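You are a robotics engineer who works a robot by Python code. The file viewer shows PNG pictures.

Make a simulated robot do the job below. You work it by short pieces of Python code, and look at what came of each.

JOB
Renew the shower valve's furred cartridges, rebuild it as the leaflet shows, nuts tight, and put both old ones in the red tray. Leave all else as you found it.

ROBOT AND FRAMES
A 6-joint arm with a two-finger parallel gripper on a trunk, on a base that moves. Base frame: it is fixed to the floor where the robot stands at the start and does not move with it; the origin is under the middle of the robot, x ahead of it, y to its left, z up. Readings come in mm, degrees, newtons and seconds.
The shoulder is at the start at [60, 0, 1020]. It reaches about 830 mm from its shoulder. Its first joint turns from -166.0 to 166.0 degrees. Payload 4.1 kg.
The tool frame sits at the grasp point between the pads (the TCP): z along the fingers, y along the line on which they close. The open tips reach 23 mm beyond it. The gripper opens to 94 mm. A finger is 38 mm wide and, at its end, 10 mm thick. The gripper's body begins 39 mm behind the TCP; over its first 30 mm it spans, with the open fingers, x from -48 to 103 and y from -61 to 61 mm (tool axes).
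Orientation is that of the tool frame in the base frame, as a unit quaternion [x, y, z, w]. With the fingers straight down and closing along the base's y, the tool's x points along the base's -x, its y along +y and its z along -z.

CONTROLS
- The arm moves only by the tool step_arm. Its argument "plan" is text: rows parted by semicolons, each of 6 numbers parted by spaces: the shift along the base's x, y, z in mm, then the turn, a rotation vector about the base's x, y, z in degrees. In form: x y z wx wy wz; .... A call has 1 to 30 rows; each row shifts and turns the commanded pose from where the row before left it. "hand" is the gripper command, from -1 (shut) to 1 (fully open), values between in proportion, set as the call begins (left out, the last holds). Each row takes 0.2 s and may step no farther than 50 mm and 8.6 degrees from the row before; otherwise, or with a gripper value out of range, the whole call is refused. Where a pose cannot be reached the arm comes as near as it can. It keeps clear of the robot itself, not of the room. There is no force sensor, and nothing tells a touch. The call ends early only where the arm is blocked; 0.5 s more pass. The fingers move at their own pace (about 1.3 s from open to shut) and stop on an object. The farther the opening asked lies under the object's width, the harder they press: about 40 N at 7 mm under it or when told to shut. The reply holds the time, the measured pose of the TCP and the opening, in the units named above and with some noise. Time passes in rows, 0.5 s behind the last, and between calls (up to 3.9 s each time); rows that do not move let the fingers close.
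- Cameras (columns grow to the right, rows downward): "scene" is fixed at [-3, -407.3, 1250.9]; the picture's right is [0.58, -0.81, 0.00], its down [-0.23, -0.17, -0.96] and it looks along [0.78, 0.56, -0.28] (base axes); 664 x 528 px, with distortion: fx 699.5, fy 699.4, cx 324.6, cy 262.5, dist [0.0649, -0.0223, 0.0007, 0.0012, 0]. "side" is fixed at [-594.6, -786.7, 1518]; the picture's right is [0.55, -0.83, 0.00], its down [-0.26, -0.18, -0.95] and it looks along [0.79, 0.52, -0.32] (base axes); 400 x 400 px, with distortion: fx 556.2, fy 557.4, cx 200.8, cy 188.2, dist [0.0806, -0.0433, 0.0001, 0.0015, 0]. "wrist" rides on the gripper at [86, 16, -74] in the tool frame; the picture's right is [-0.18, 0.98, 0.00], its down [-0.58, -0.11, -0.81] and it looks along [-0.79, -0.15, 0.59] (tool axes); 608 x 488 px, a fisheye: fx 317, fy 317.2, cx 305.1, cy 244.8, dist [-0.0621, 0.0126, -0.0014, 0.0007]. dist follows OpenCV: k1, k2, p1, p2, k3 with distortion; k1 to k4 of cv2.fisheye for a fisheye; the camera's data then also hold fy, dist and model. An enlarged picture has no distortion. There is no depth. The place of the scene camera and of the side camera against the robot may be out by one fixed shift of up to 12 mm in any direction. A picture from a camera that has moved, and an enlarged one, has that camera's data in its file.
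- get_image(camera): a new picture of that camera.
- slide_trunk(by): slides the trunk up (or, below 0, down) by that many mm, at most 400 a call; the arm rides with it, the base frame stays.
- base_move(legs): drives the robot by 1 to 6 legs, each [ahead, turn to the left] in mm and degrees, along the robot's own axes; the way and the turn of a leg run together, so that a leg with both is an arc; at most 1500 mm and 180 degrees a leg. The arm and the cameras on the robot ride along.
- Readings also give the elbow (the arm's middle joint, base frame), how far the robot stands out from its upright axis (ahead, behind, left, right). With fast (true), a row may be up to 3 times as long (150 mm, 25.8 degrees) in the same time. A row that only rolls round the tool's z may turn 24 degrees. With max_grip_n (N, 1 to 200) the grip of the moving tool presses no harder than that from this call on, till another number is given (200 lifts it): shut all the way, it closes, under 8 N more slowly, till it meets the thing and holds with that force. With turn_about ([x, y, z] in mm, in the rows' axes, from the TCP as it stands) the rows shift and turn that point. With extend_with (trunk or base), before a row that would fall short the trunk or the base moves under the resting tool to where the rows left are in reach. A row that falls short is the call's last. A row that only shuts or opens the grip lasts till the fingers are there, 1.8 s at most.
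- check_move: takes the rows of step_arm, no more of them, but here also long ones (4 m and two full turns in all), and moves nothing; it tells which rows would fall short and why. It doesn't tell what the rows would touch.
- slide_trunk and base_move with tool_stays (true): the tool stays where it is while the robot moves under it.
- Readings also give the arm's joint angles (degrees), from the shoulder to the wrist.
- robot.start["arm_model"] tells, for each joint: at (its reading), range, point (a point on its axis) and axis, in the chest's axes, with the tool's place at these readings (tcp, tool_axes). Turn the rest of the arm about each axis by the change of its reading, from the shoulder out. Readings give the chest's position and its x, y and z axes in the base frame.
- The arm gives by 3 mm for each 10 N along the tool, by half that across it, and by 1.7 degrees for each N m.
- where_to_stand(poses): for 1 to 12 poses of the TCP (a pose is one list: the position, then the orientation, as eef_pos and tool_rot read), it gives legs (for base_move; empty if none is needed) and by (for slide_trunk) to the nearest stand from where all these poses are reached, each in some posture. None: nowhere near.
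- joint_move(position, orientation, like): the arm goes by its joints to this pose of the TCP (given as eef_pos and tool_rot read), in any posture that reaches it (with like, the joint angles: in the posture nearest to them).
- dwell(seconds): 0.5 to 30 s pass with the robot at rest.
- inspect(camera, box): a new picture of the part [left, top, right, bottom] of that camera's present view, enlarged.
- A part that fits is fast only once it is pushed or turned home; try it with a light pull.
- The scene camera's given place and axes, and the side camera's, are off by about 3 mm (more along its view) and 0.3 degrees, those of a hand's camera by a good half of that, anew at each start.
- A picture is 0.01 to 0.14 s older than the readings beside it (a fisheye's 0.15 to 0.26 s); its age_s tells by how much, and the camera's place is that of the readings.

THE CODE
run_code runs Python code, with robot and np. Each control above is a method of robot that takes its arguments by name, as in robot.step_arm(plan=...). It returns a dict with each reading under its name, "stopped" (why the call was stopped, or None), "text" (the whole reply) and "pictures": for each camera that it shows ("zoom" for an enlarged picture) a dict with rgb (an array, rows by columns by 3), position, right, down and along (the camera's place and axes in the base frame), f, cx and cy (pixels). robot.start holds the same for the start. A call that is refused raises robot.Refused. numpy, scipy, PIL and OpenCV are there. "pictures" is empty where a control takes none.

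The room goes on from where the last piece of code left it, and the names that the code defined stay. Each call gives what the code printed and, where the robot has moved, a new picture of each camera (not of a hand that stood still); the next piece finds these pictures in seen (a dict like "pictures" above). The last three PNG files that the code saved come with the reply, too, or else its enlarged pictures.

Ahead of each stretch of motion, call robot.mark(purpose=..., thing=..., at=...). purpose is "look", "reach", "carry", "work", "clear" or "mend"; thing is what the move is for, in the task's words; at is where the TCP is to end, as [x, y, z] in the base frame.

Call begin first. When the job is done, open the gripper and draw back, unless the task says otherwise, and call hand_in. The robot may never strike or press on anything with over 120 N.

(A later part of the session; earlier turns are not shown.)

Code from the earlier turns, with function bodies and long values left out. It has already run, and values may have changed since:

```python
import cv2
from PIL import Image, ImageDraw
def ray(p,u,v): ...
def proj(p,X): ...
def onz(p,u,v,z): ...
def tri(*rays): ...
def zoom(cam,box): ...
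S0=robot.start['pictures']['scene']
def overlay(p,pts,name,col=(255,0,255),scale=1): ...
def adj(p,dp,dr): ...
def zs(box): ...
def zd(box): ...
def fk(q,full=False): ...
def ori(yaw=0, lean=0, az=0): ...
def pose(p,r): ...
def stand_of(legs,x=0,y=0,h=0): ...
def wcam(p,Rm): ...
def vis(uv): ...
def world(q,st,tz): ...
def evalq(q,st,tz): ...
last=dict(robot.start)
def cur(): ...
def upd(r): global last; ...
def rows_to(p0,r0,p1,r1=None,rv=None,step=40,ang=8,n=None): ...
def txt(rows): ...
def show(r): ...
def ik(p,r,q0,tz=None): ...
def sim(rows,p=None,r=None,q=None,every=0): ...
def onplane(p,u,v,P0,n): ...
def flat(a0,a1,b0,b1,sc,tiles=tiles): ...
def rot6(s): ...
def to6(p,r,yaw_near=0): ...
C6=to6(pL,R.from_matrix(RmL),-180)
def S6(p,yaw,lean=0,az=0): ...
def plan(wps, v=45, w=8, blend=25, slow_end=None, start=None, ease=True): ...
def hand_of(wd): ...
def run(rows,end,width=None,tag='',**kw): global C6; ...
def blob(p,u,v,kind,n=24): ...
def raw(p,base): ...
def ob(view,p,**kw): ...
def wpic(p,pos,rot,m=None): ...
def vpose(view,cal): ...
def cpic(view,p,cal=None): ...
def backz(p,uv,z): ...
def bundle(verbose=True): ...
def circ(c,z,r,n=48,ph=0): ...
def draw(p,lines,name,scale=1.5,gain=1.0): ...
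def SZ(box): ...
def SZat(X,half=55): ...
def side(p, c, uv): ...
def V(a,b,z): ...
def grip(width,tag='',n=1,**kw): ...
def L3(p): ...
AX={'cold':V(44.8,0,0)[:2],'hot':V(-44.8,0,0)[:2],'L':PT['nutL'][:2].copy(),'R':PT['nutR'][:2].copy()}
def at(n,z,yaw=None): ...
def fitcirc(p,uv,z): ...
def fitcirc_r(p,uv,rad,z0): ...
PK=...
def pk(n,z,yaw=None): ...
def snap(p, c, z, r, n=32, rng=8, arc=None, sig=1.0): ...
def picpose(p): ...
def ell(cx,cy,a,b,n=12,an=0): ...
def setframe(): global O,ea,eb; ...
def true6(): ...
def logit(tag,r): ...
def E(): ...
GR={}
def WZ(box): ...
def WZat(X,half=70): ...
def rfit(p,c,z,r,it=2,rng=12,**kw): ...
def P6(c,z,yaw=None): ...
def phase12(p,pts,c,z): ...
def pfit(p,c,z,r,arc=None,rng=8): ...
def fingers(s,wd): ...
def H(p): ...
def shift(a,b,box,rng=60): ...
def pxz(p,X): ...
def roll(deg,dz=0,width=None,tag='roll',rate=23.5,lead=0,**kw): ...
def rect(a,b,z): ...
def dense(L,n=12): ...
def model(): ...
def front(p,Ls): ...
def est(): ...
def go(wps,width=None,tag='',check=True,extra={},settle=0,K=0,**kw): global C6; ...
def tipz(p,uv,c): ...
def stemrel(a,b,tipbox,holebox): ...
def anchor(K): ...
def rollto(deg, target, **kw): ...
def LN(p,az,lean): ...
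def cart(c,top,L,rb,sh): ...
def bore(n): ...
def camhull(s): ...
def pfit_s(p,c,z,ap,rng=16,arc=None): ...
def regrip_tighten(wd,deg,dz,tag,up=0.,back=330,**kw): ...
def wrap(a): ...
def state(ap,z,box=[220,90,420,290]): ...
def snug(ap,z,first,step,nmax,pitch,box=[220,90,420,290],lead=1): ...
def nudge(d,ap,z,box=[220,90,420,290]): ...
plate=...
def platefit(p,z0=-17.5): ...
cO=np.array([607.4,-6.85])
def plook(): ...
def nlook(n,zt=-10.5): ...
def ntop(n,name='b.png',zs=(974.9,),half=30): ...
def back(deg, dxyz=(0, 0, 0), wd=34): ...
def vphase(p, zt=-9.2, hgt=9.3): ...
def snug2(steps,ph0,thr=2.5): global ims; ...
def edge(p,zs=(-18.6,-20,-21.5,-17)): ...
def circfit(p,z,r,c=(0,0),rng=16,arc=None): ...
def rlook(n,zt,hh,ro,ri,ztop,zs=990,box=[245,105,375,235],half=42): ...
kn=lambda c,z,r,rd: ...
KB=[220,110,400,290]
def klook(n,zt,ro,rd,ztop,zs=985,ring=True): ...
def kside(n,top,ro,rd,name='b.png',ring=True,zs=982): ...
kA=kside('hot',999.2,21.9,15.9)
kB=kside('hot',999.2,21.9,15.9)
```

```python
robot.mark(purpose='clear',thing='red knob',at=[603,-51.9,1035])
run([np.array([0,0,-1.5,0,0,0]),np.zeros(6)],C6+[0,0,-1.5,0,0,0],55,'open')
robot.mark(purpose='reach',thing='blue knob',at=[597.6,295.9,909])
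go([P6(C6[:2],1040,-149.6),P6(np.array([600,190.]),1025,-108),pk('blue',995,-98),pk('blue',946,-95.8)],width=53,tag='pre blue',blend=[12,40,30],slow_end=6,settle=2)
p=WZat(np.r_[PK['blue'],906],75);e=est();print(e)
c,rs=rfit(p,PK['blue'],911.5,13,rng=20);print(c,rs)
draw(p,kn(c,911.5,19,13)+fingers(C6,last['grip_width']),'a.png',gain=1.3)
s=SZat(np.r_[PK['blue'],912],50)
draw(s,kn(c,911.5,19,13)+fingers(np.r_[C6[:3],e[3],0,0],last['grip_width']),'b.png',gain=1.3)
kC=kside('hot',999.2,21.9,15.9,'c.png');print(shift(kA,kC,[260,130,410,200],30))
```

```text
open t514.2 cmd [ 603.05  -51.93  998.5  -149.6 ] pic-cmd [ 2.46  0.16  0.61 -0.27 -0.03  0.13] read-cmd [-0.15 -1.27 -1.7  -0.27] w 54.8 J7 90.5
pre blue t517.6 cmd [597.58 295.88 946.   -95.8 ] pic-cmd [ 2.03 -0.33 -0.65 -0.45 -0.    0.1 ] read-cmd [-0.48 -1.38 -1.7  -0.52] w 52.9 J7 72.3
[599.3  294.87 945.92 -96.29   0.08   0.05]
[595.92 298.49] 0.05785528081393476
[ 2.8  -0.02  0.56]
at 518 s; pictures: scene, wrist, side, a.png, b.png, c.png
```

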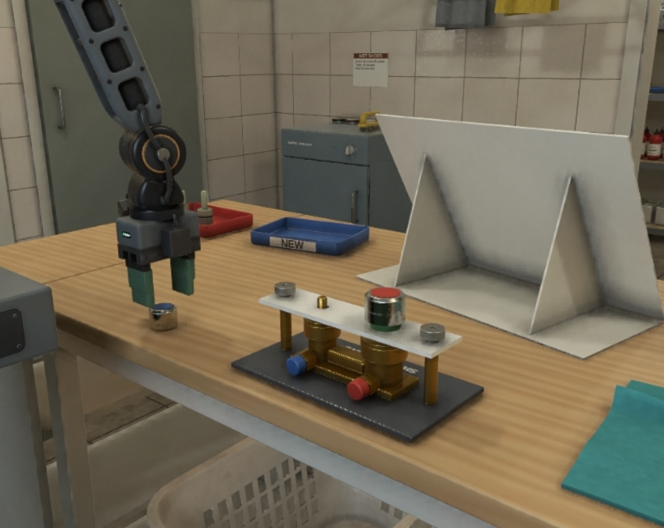

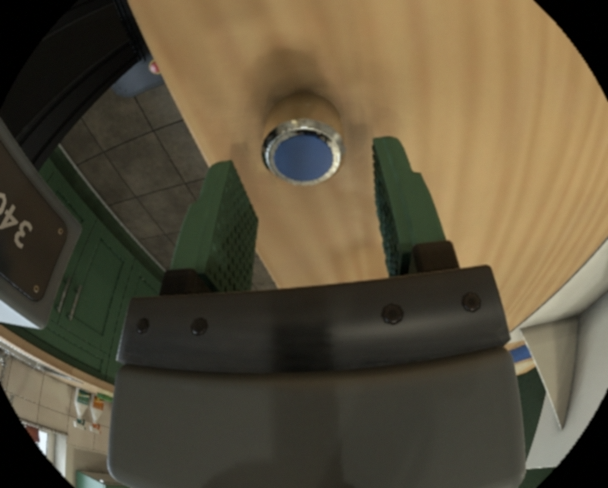

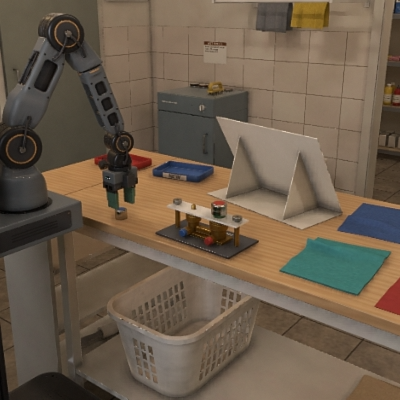

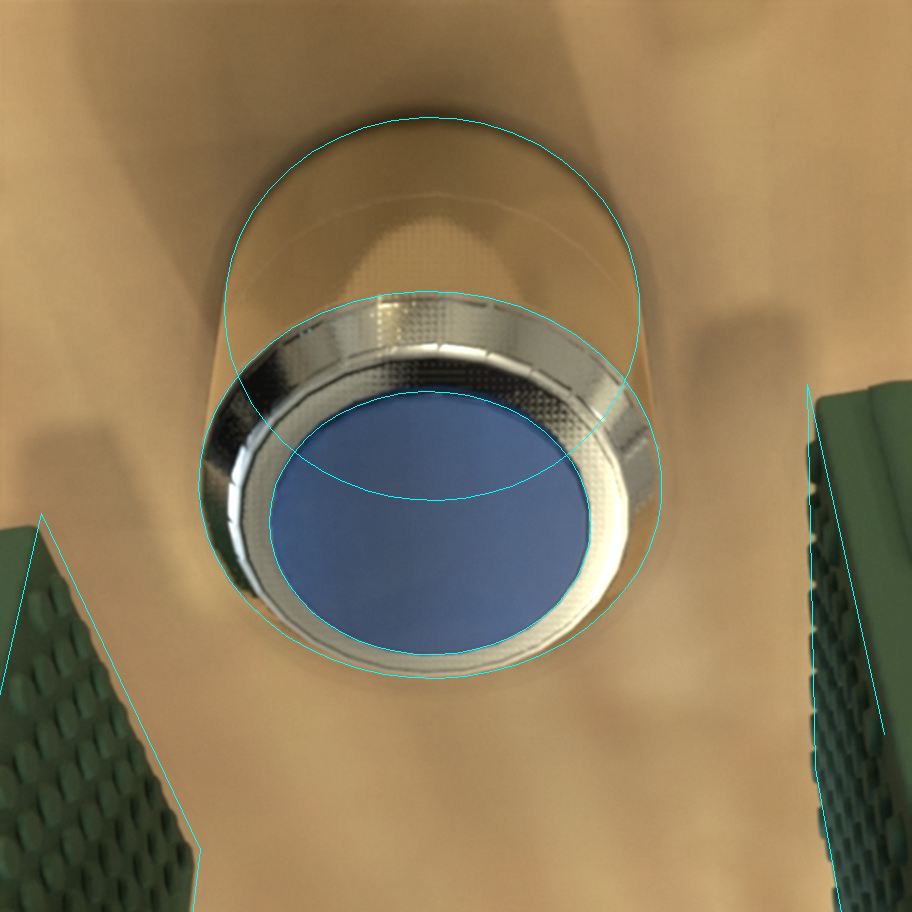

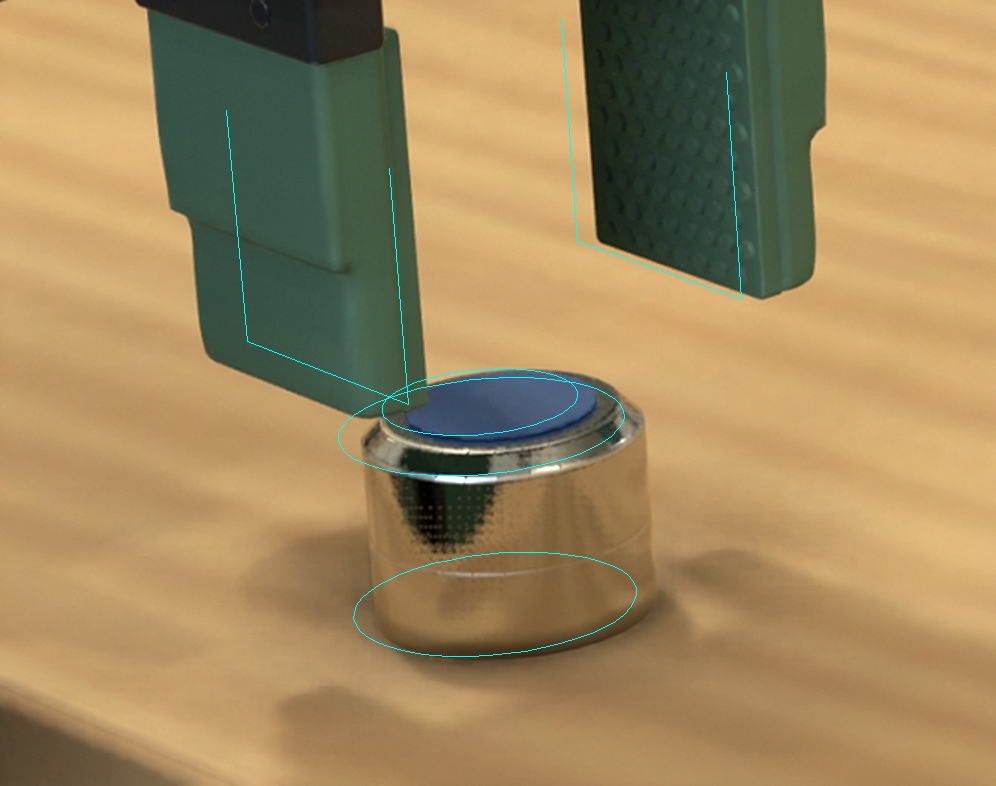

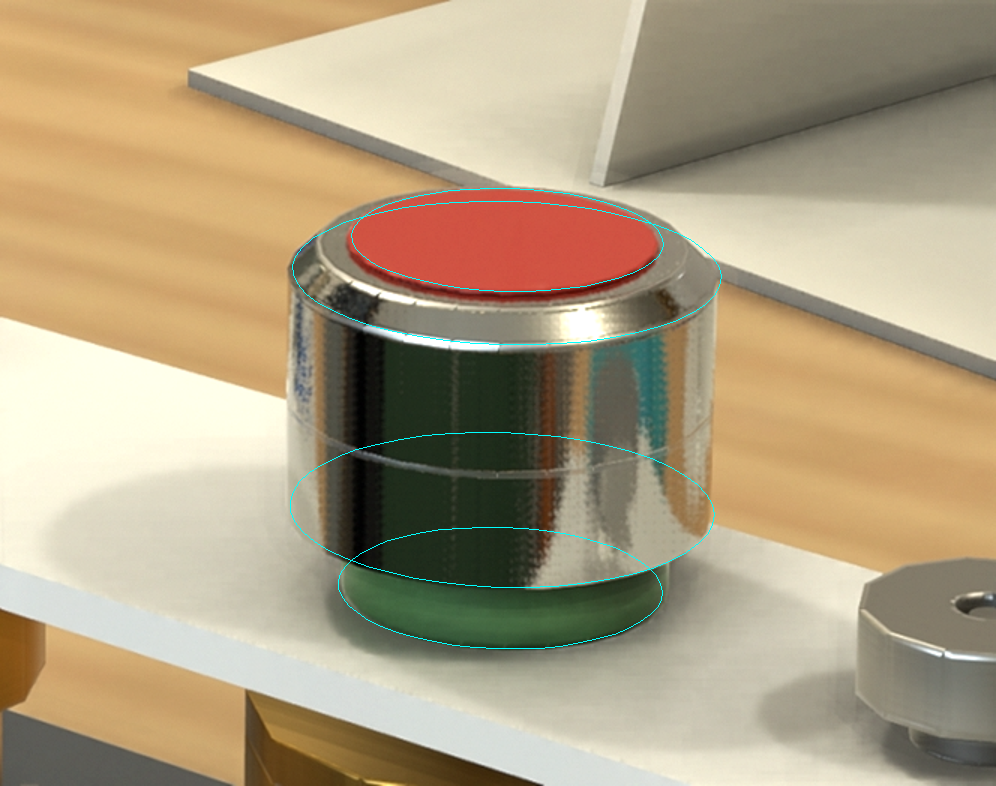

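```python
C6[:3]+=[1.7,-2.0,0];PK['blue']=np.array([597.62,296.49])
go([pk('blue',930),pk('blue',909)],width=49,tag='down',slow_end=6)
grip(0,'shut')
p=WZ(KB);GR['blue2']=p;print(circfit(p,2.5,13))
assert 35<last['grip_width']<40
robot.mark(purpose='carry',thing='blue knob',at=[612.1,37.7,988.5])
go([pk('blue',945),P6(np.array([601,215.]),1022,-108),at('cold',1022,-142),at('cold',1003,-144.1)],tag='over cold',blend=[20,35,16],slow_end=4,settle=2)
p,s=klook('cold',2.5,19,13,973,zs=982,ring=False);print(circfit(WZ(KB),2.5,13))
```

```text
down t519.0 cmd [597.62 296.49 909.   -95.8 ] pic-cmd [-0.51  2.36 -0.5  -0.47  0.07 -0.01] read-cmd [-2.02  1.11 -0.9  -0.28] w 49.0 J7 72.7
shut t520.0 cmd [597.62 296.49 909.   -95.8 ] pic-cmd [-0.61  2.45 -0.49 -0.46  0.06  0.01] read-cmd [-2.12  1.21 -0.9  -0.28] w 37.1 J7 72.8
(array([ 1.  , -0.02, 12.96]), array([ 1.29, -0.07,  2.25]), np.float64(0.06889184082535582))
over cold t523.3 cmd [ 612.07   37.73 1003.   -144.1 ] pic-cmd [-0.3   0.86 -0.24 -0.17  0.02 -0.1 ] read-cmd [-2.27  1.17 -1.8  -0.15] w 37.1 J7 90.9
est [ 611.73   38.59 1003.08 -144.26    0.08   -0.08]
(array([ 1.05, -0.08, 12.94]), array([ 1.44, -0.15,  2.17]), np.float64(0.1297549418650883))
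at 523 s; pictures: scene, wrist, side, a.png, b.png
```

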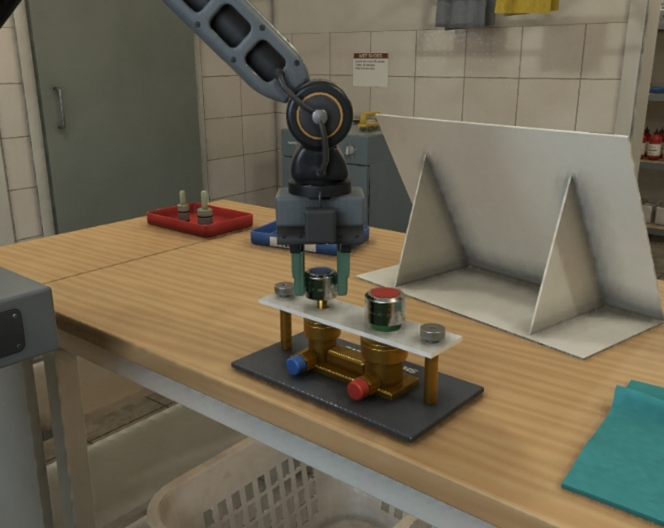

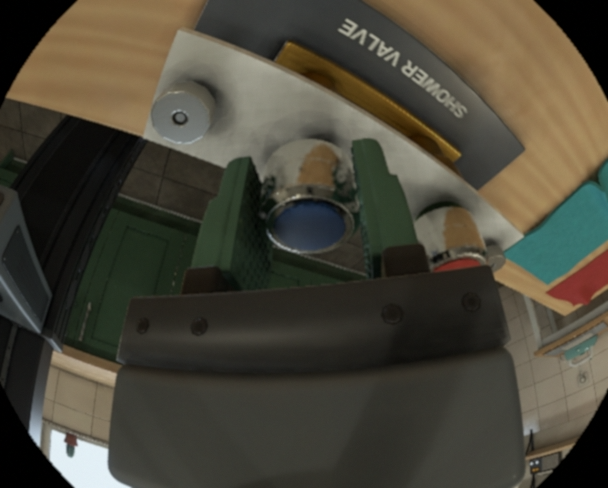

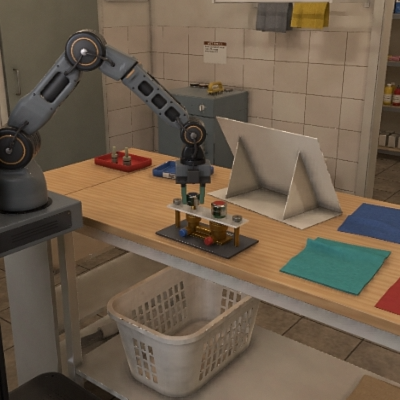

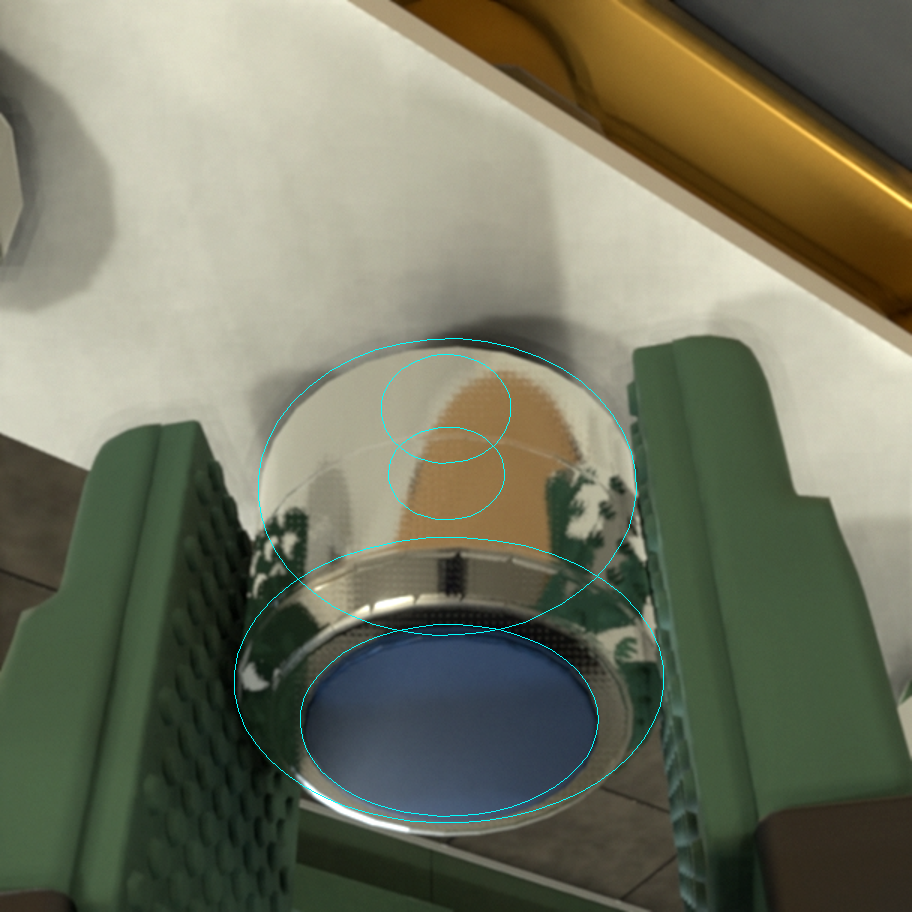

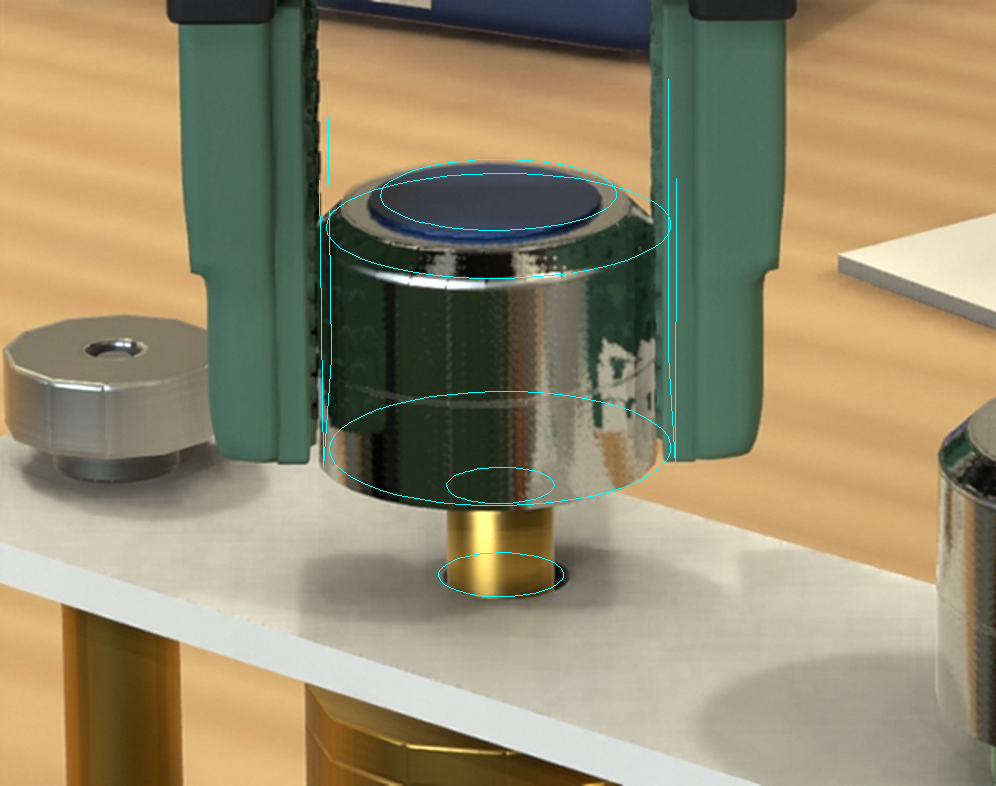

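```python
q=WZat(np.r_[AX['L'],974.3],55)
x,rs=pfit(q,AX['L'],974.3,12.9,rng=20);x,rs=pfit(q,x,974.3,12.9);print(x,rs,'hand offset',AX['L']-x[:2])
draw(q,[circ(AX['L'],974.3,12.9),circ(AX['L'],974.3,3.2),circ(x,974.3,3.2)]+plate(cO,960.9,-95.85)[:1],'a.png',gain=1.3)
q=WZ([120,20,520,300]);draw(q,plate(cO,960.9,-95.85)[:1]+[circ(AX['hot'],969.5,21.9)],'b.png',gain=1.2)
```

```text
[617.94  96.63  18.98  12.43] 0.05967679360622302 hand offset [0.14 0.84]
at 523 s; pictures: a.png, b.png
```

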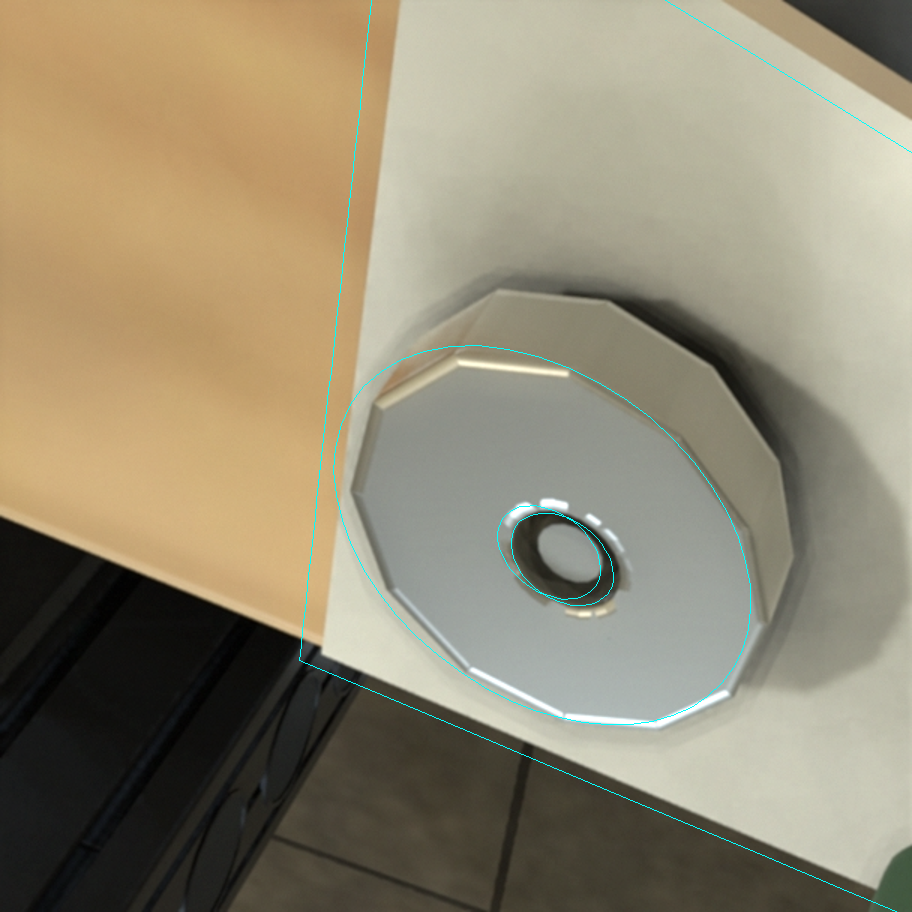

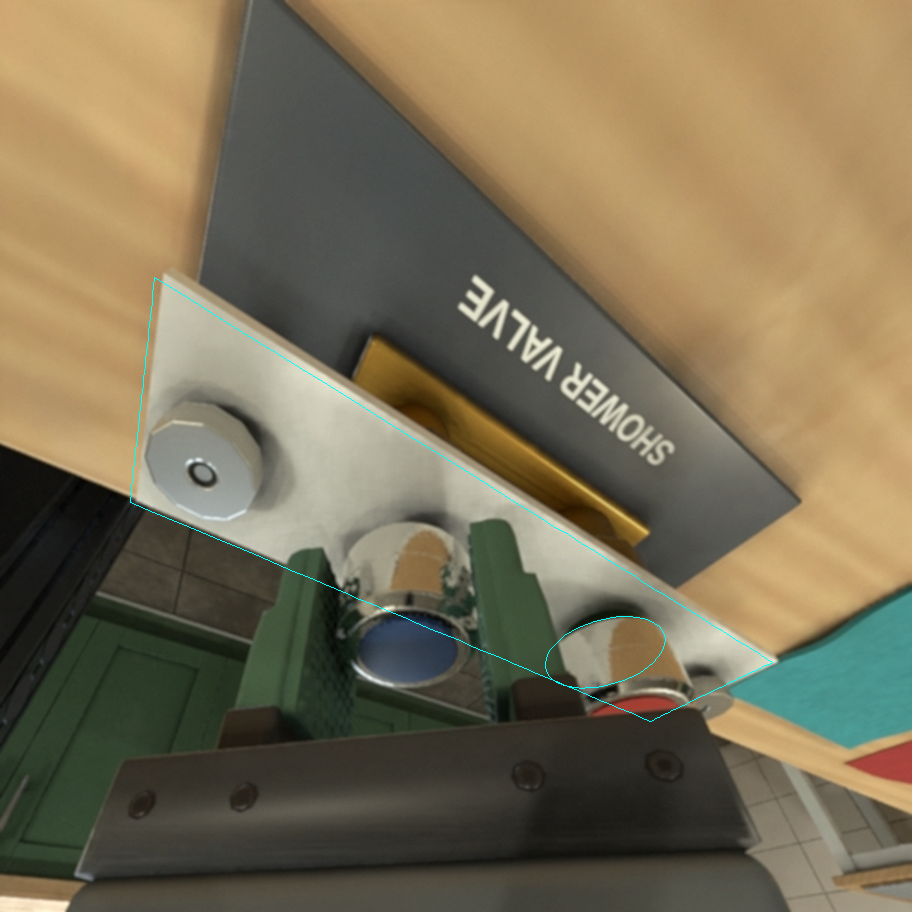

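```python
C6[:3]+=[-1.34,0.55,0]
robot.mark(purpose='work',thing='blue knob',at=[612.1,37.7,988.5])
go([at('cold',1001.5,-144.1),at('cold',983.7,-144.1)],tag='press',v=7,blend=1,slow_end=3,settle=2)
print(est())
kA=kside('cold',991,19,13,ring=False,zs=976);print(circfit(WZ(KB),2.5,13))
```

```text
press t524.6 cmd [ 612.07   37.73  983.7  -144.1 ] pic-cmd [-0.25 -0.71  5.   -0.17  0.04  0.02] read-cmd [-2.37  0.67  3.7  -0.15] w 37.1 J7 91.0
[ 611.71   37.56  989.15 -144.26    0.15   -0.01]
(array([ 1.01, -0.02, 12.95]), array([ 1.33, -0.07,  2.24]), np.float64(0.16341322434188843))
at 525 s; pictures: scene, wrist, side, b.png
```

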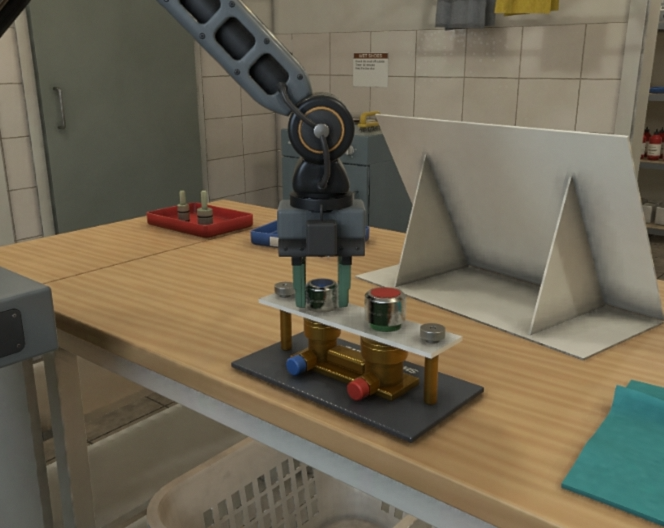

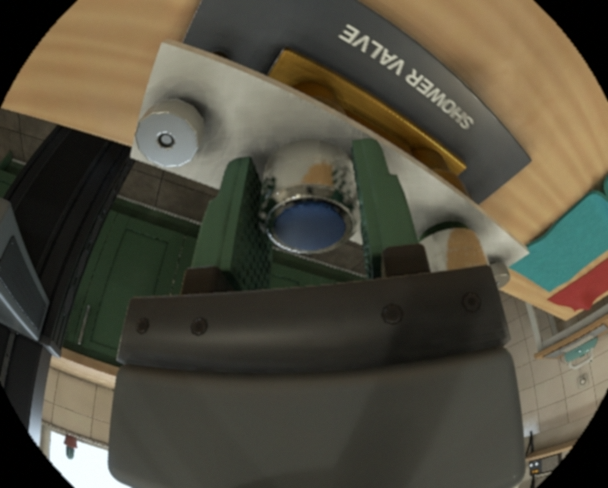

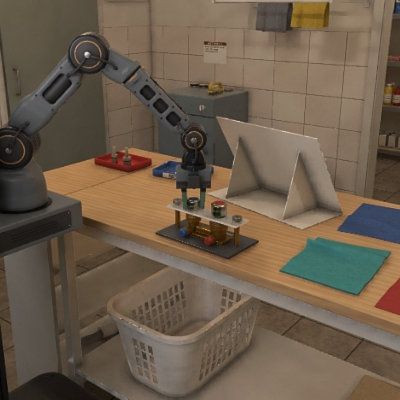

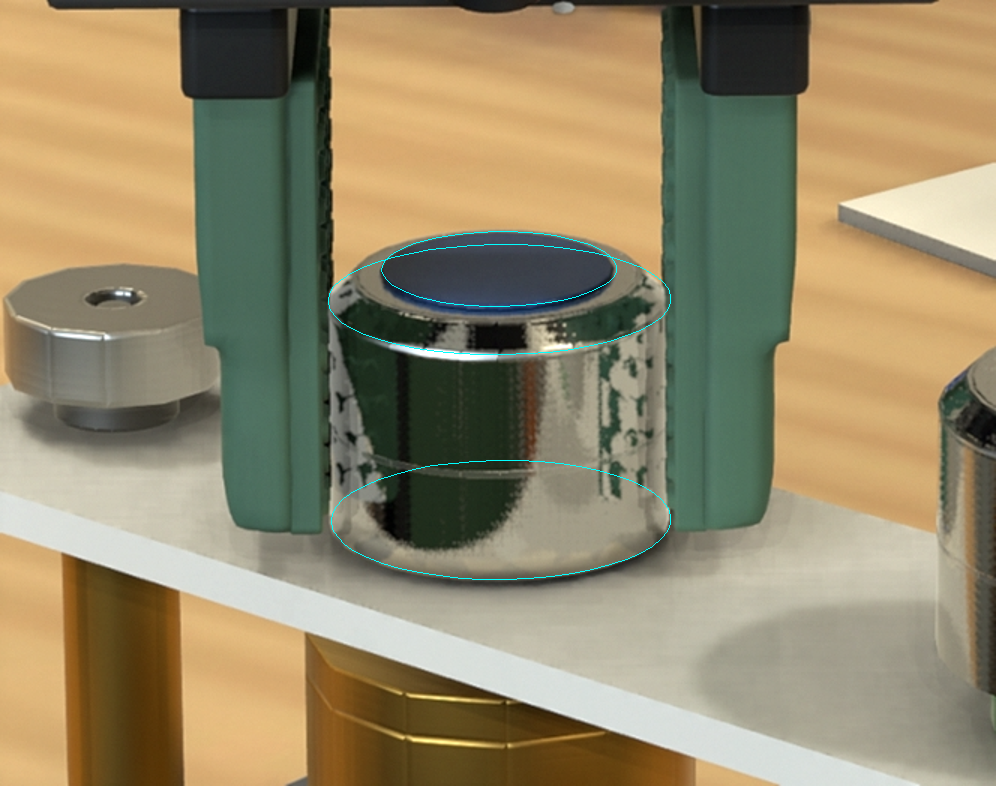

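```python
go([at('cold',991.4,-144.1)],tag='light pull',v=5,slow_end=3,settle=2)
print(est())
kB=kside('cold',991,19,13,ring=False,zs=976)
print('knob shift px',shift(kA,kB,[270,160,400,225],30),'finger',shift(kA,kB,[120,205,160,255],30))
```

```text
light pull t525.5 cmd [ 612.07   37.73  991.4  -144.1 ] pic-cmd [-0.3  -0.74 -2.74 -0.16  0.02 -0.02] read-cmd [-2.47  0.67 -4.   -0.15] w 37.1 J7 91.0
[ 611.63   37.54  989.13 -144.26    0.08   -0.05]
knob shift px [-0.05 -0.02  1.  ] finger [-0.1   0.15  1.  ]
at 526 s; pictures: scene, wrist, side, b.png
```

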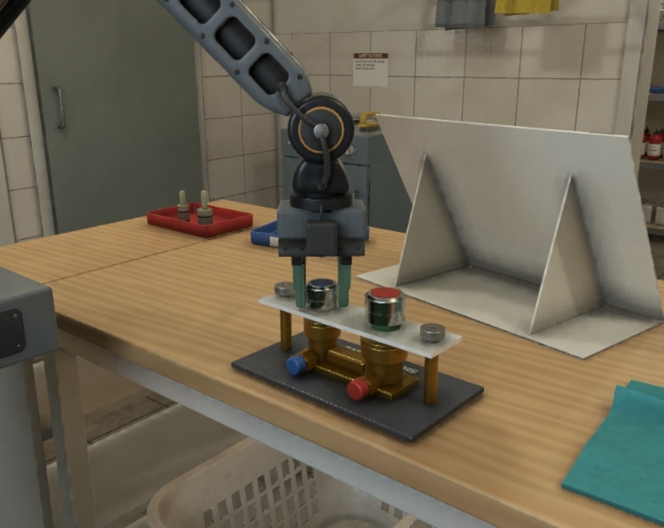

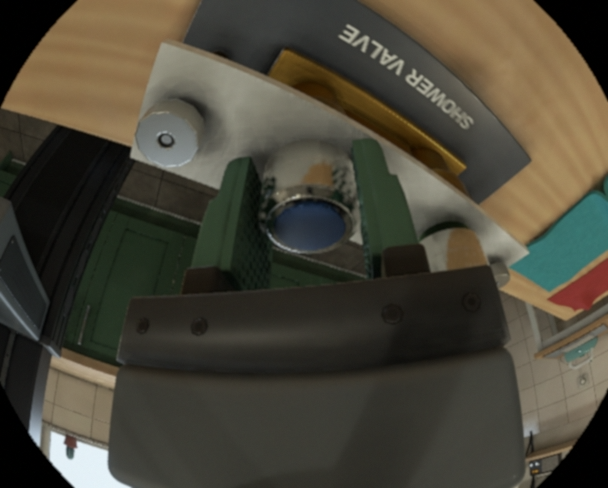

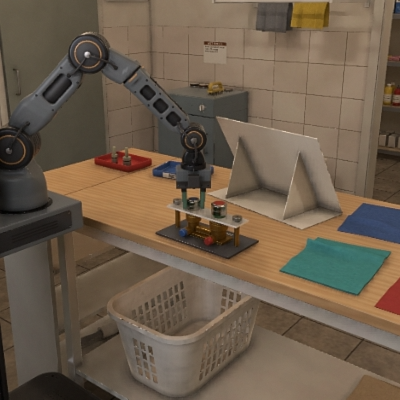

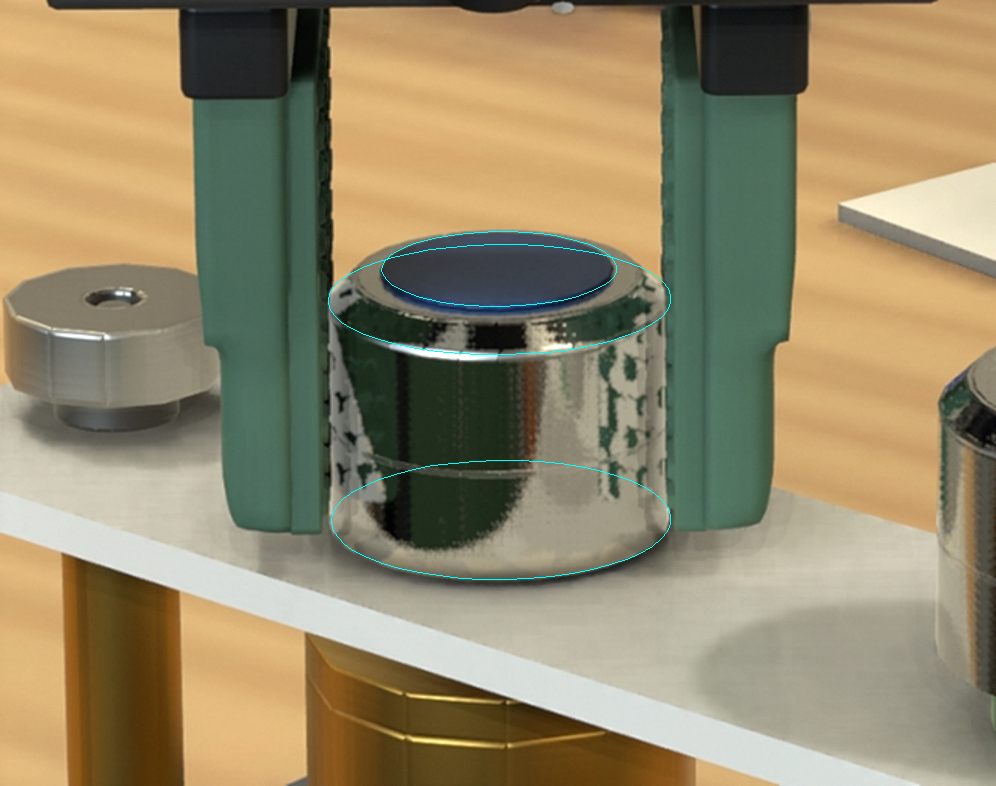

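```python
robot.mark(purpose='clear',thing='blue knob',at=[560,130,1130])
run([np.array([0,0,-1.5,0,0,0]),np.zeros(6)],C6+[0,0,-1.5,0,0,0],49,'open')
go([P6(C6[:2],1030,-144.1)],tag='up',slow_end=200)
go([P6(np.array([560,130.]),1130,-125)],width=94,tag='clear',settle=1)
fin=robot.get_image(camera='scene')['pictures']['scene']
Image.fromarray(np.hstack([S0['rgb'],fin['rgb']])).save('a.png')
s=SZat(np.r_[cO,950],115);Image.fromarray(s['rgb']).resize((996,792),Image.BICUBIC).save('b.png')
t=SZ([135,165,385,265+98]);Image.fromarray(t['rgb']).resize((996,792),Image.BICUBIC).save('c.png')
for k in['s1','s2','s3','t1','t2','t3','t4','t5','f1','f2','za']:
    v=globals()[k];print(k,v['rgb'].shape,np.round(v['position']),round(v['f']),np.round(v['along'],3))
```

```text
open t526.3 cmd [ 612.07   37.73  989.9  -144.1 ] pic-cmd [-0.26  0.67 -0.49 -0.22  0.12 -0.08] read-cmd [-1.77  0.47 -1.7  -0.15] w 48.8 J7 91.0
up t527.4 cmd [ 612.07   37.73 1030.   -144.1 ] pic-cmd [-0.07  0.54  0.04 -0.14 -0.12 -0.03] read-cmd [-0.67  1.37 -1.   -0.15] w 48.8 J7 91.1
clear t529.3 cmd [ 560.  130. 1130. -125.] pic-cmd [ 0.85  0.45 -1.56 -0.41 -0.1  -0.24] read-cmd [-1.4   0.3  -0.5  -0.49] w 93.9 J7 74.5
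s1 (524, 664, 3) [  -3. -407. 1251.] 1664 [ 0.78  0.56 -0.28]
s2 (524, 664, 3) [  -3. -407. 1251.] 1360 [ 0.78  0.56 -0.28]
s3 (400, 400, 3) [-595. -787. 1518.] 1124 [ 0.79  0.52 -0.32]
t1 (524, 664, 3) [  -1. -408. 1242.] 3592 [ 0.78  0.56 -0.29]
t2 (400, 400, 3) [-593. -787. 1509.] 1859 [ 0.79  0.53 -0.32]
t3 (400, 400, 3) [-593. -787. 1509.] 1018 [ 0.79  0.53 -0.32]
t4 (400, 400, 3) [-593. -787. 1509.] 3707 [ 0.79  0.53 -0.32]
t5 (400, 400, 3) [-593. -787. 1509.] 1121 [ 0.79  0.53 -0.32]
f1 (524, 664, 3) [  -3. -407. 1251.] 3331 [ 0.78  0.56 -0.28]
f2 (524, 664, 3) [  -3. -407. 1251.] 3333 [ 0.78  0.56 -0.28]
za (608, 608, 3) [ 293. -135. 1160.] 507 [ 0.79 -0.15 -0.59]
at 529 s; pictures: scene, wrist, side, a.png, b.png, c.png
```

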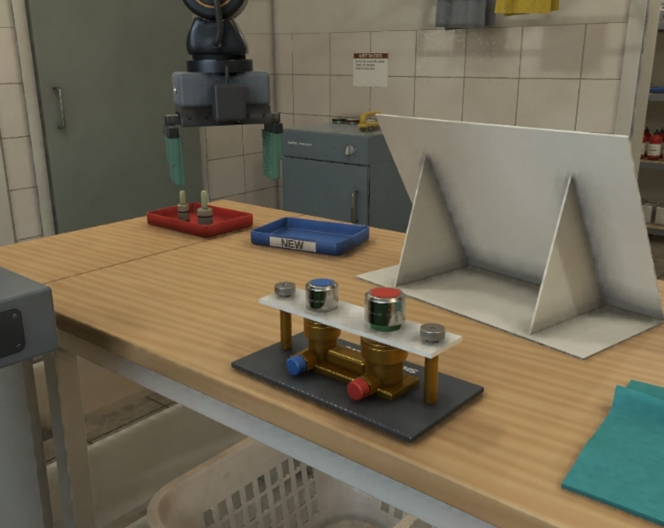

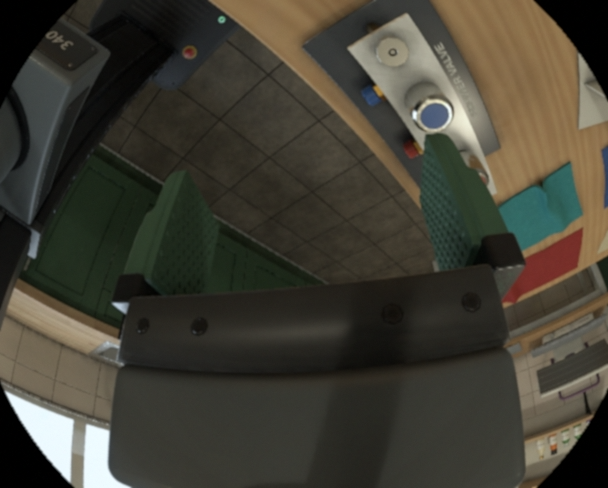

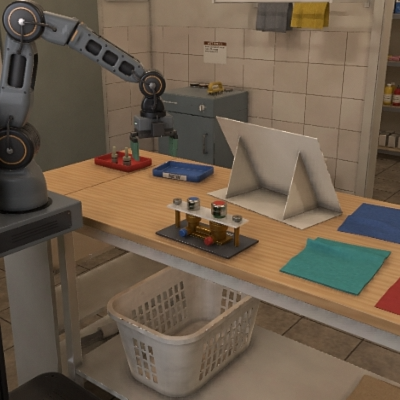

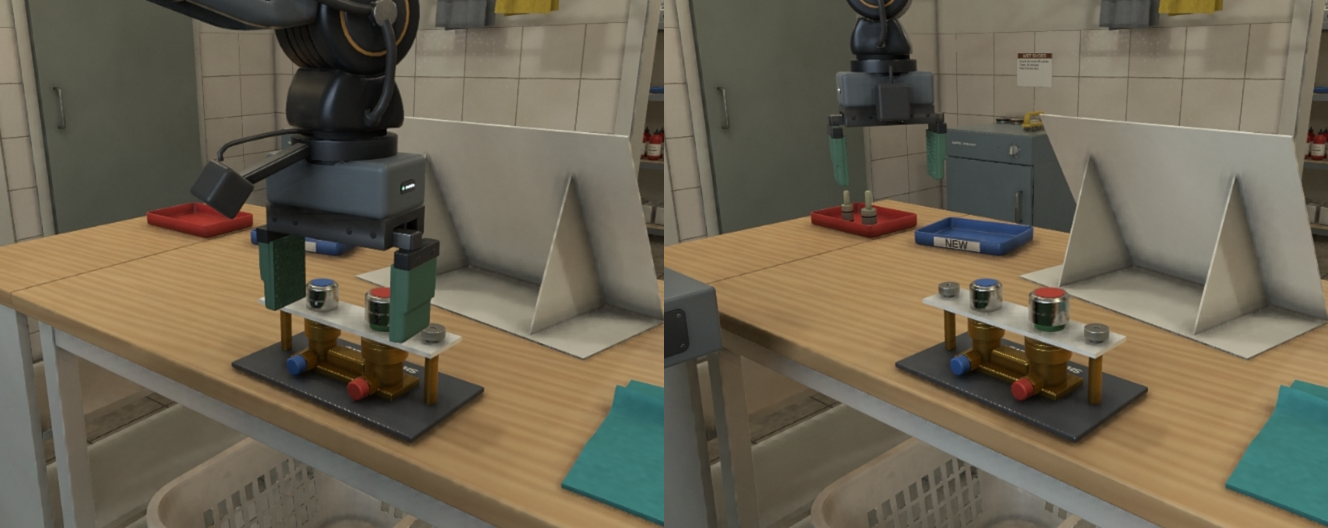

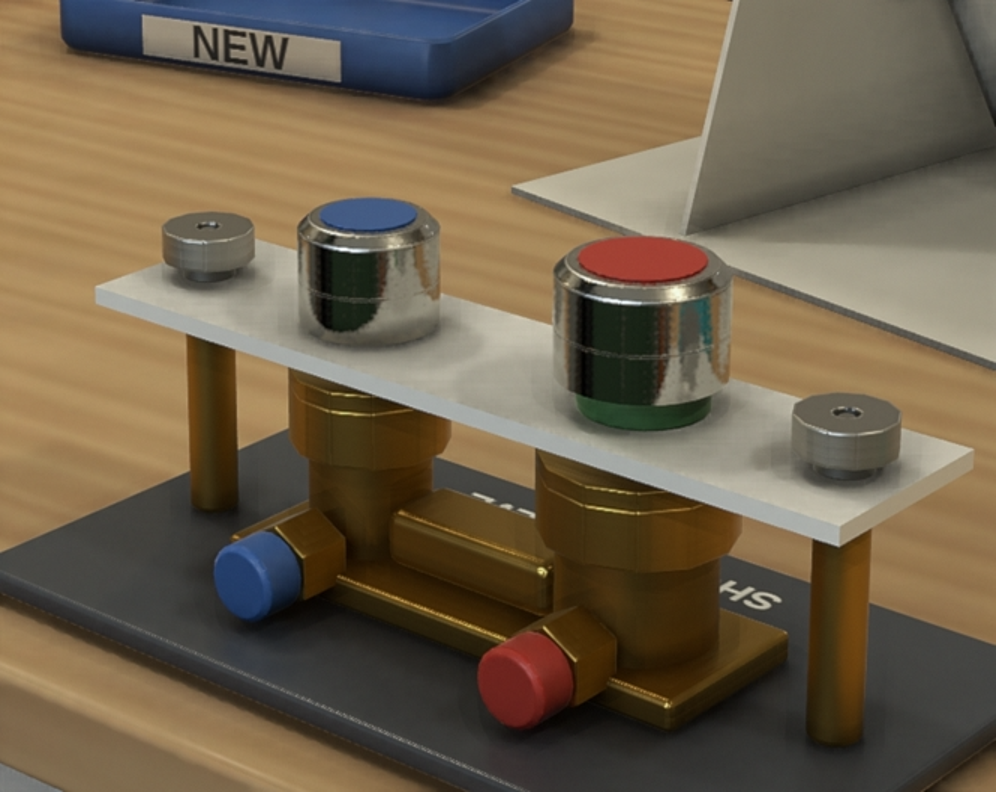

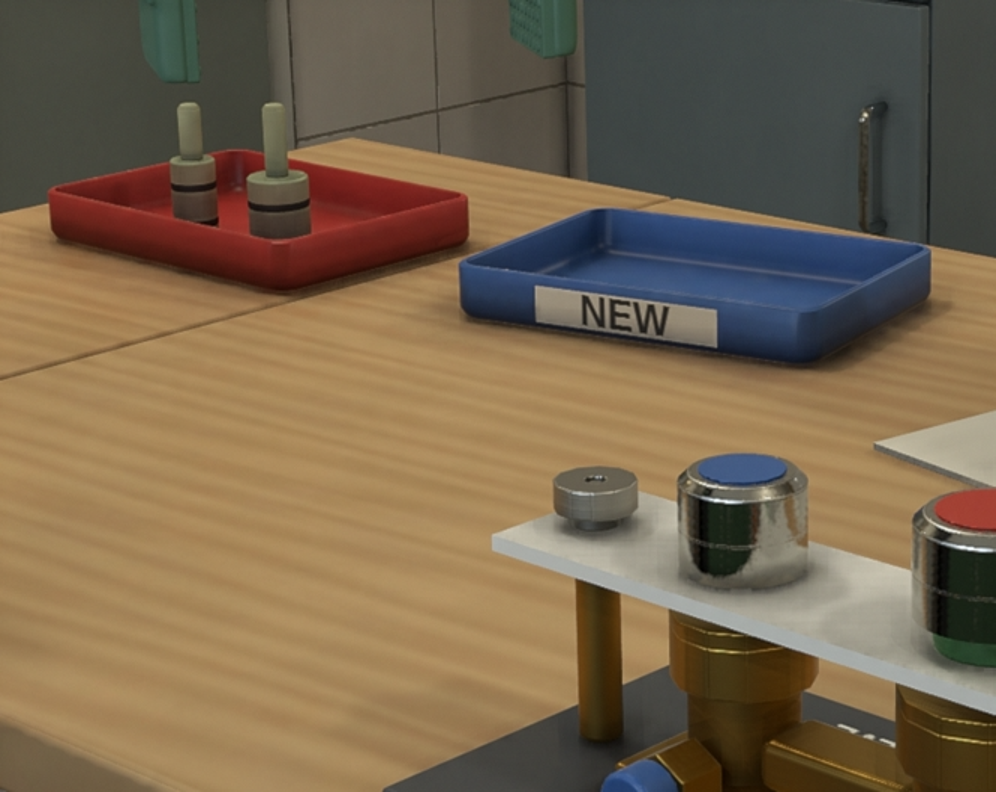

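```python
def again(v):
    k=v['f']/699.5;l=324.6-v['cx']/k;t=262.5-v['cy']/k
    b=[int(round(x)) for x in(l,t,l+664/k,t+524/k)];n=zoom('scene',b);a=n['f']/v['f']
    M=np.array([[a,0,n['cx']-a*v['cx']],[0,a,n['cy']-a*v['cy']]])
    return cv2.warpAffine(n['rgb'],M,(664,524),flags=cv2.INTER_CUBIC|cv2.WARP_INVERSE_MAP)
for nm,k in zip('abc',['f1','f2','t1']):
    v=globals()[k];Image.fromarray(np.hstack([v['rgb'],again(v)])).save(nm+'.png')
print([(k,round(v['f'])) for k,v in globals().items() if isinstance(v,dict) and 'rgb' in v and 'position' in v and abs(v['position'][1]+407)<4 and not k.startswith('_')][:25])
```

```text
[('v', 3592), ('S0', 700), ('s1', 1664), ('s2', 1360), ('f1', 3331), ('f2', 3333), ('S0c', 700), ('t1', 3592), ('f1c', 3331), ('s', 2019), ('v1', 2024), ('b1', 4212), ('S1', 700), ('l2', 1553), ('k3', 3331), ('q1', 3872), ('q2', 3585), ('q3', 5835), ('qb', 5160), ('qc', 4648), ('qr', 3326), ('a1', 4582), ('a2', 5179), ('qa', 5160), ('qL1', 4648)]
at 529 s; pictures: a.png, b.png, c.png
```

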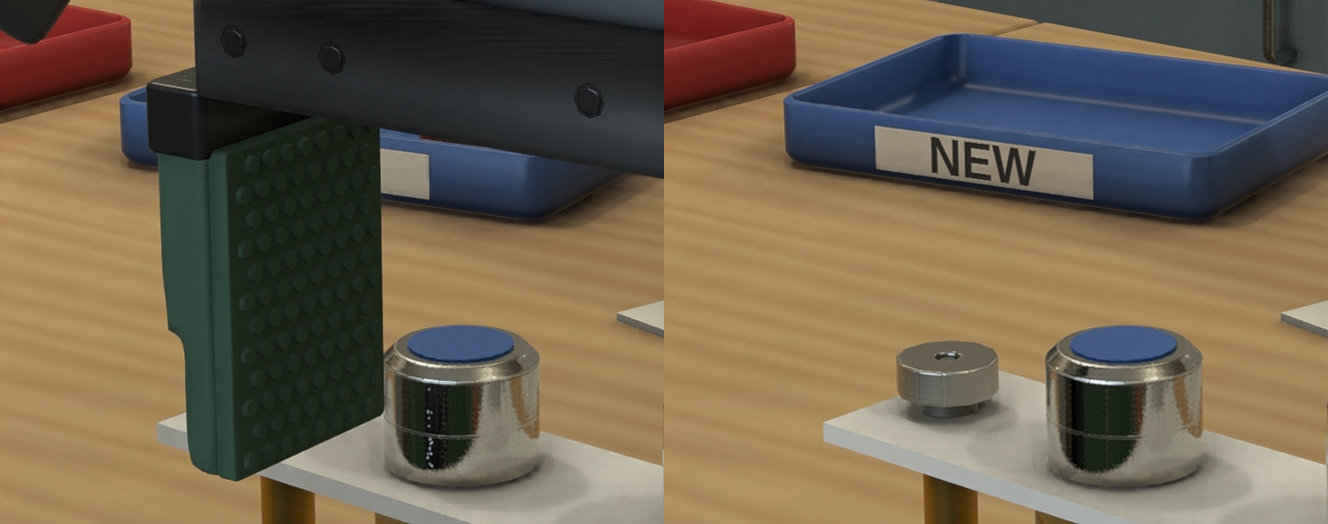

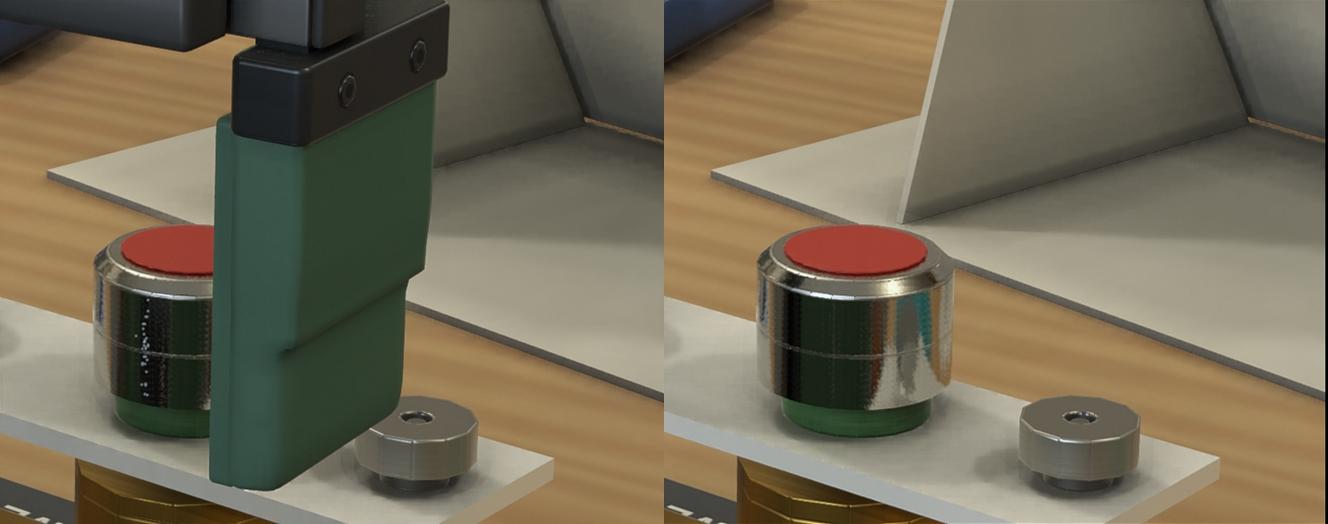

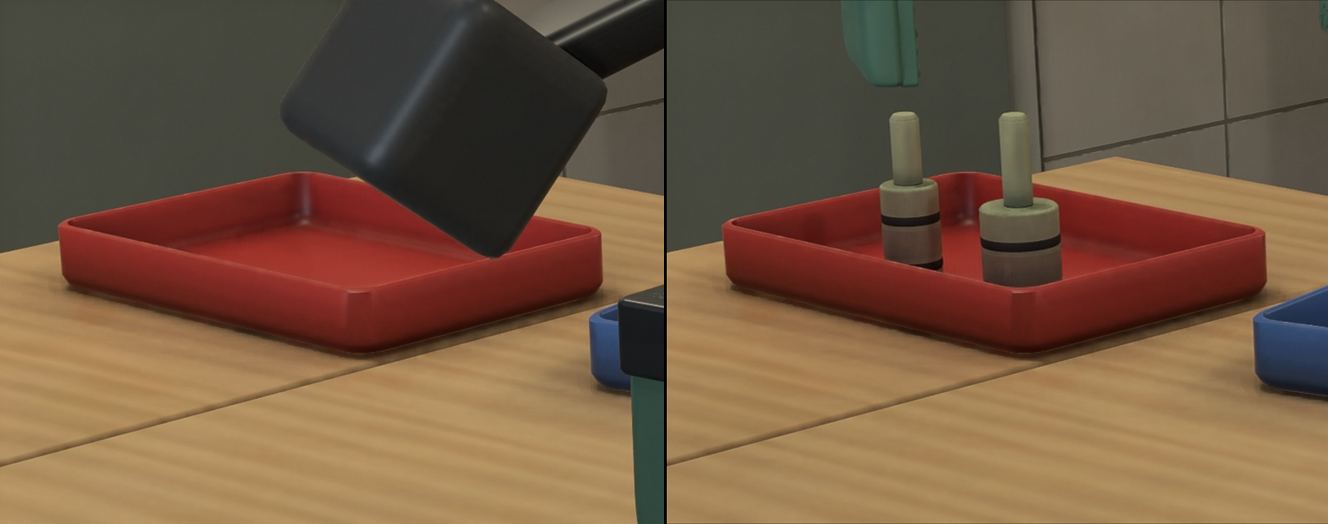

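Request:
hand_in()

```text
Handed in.
```

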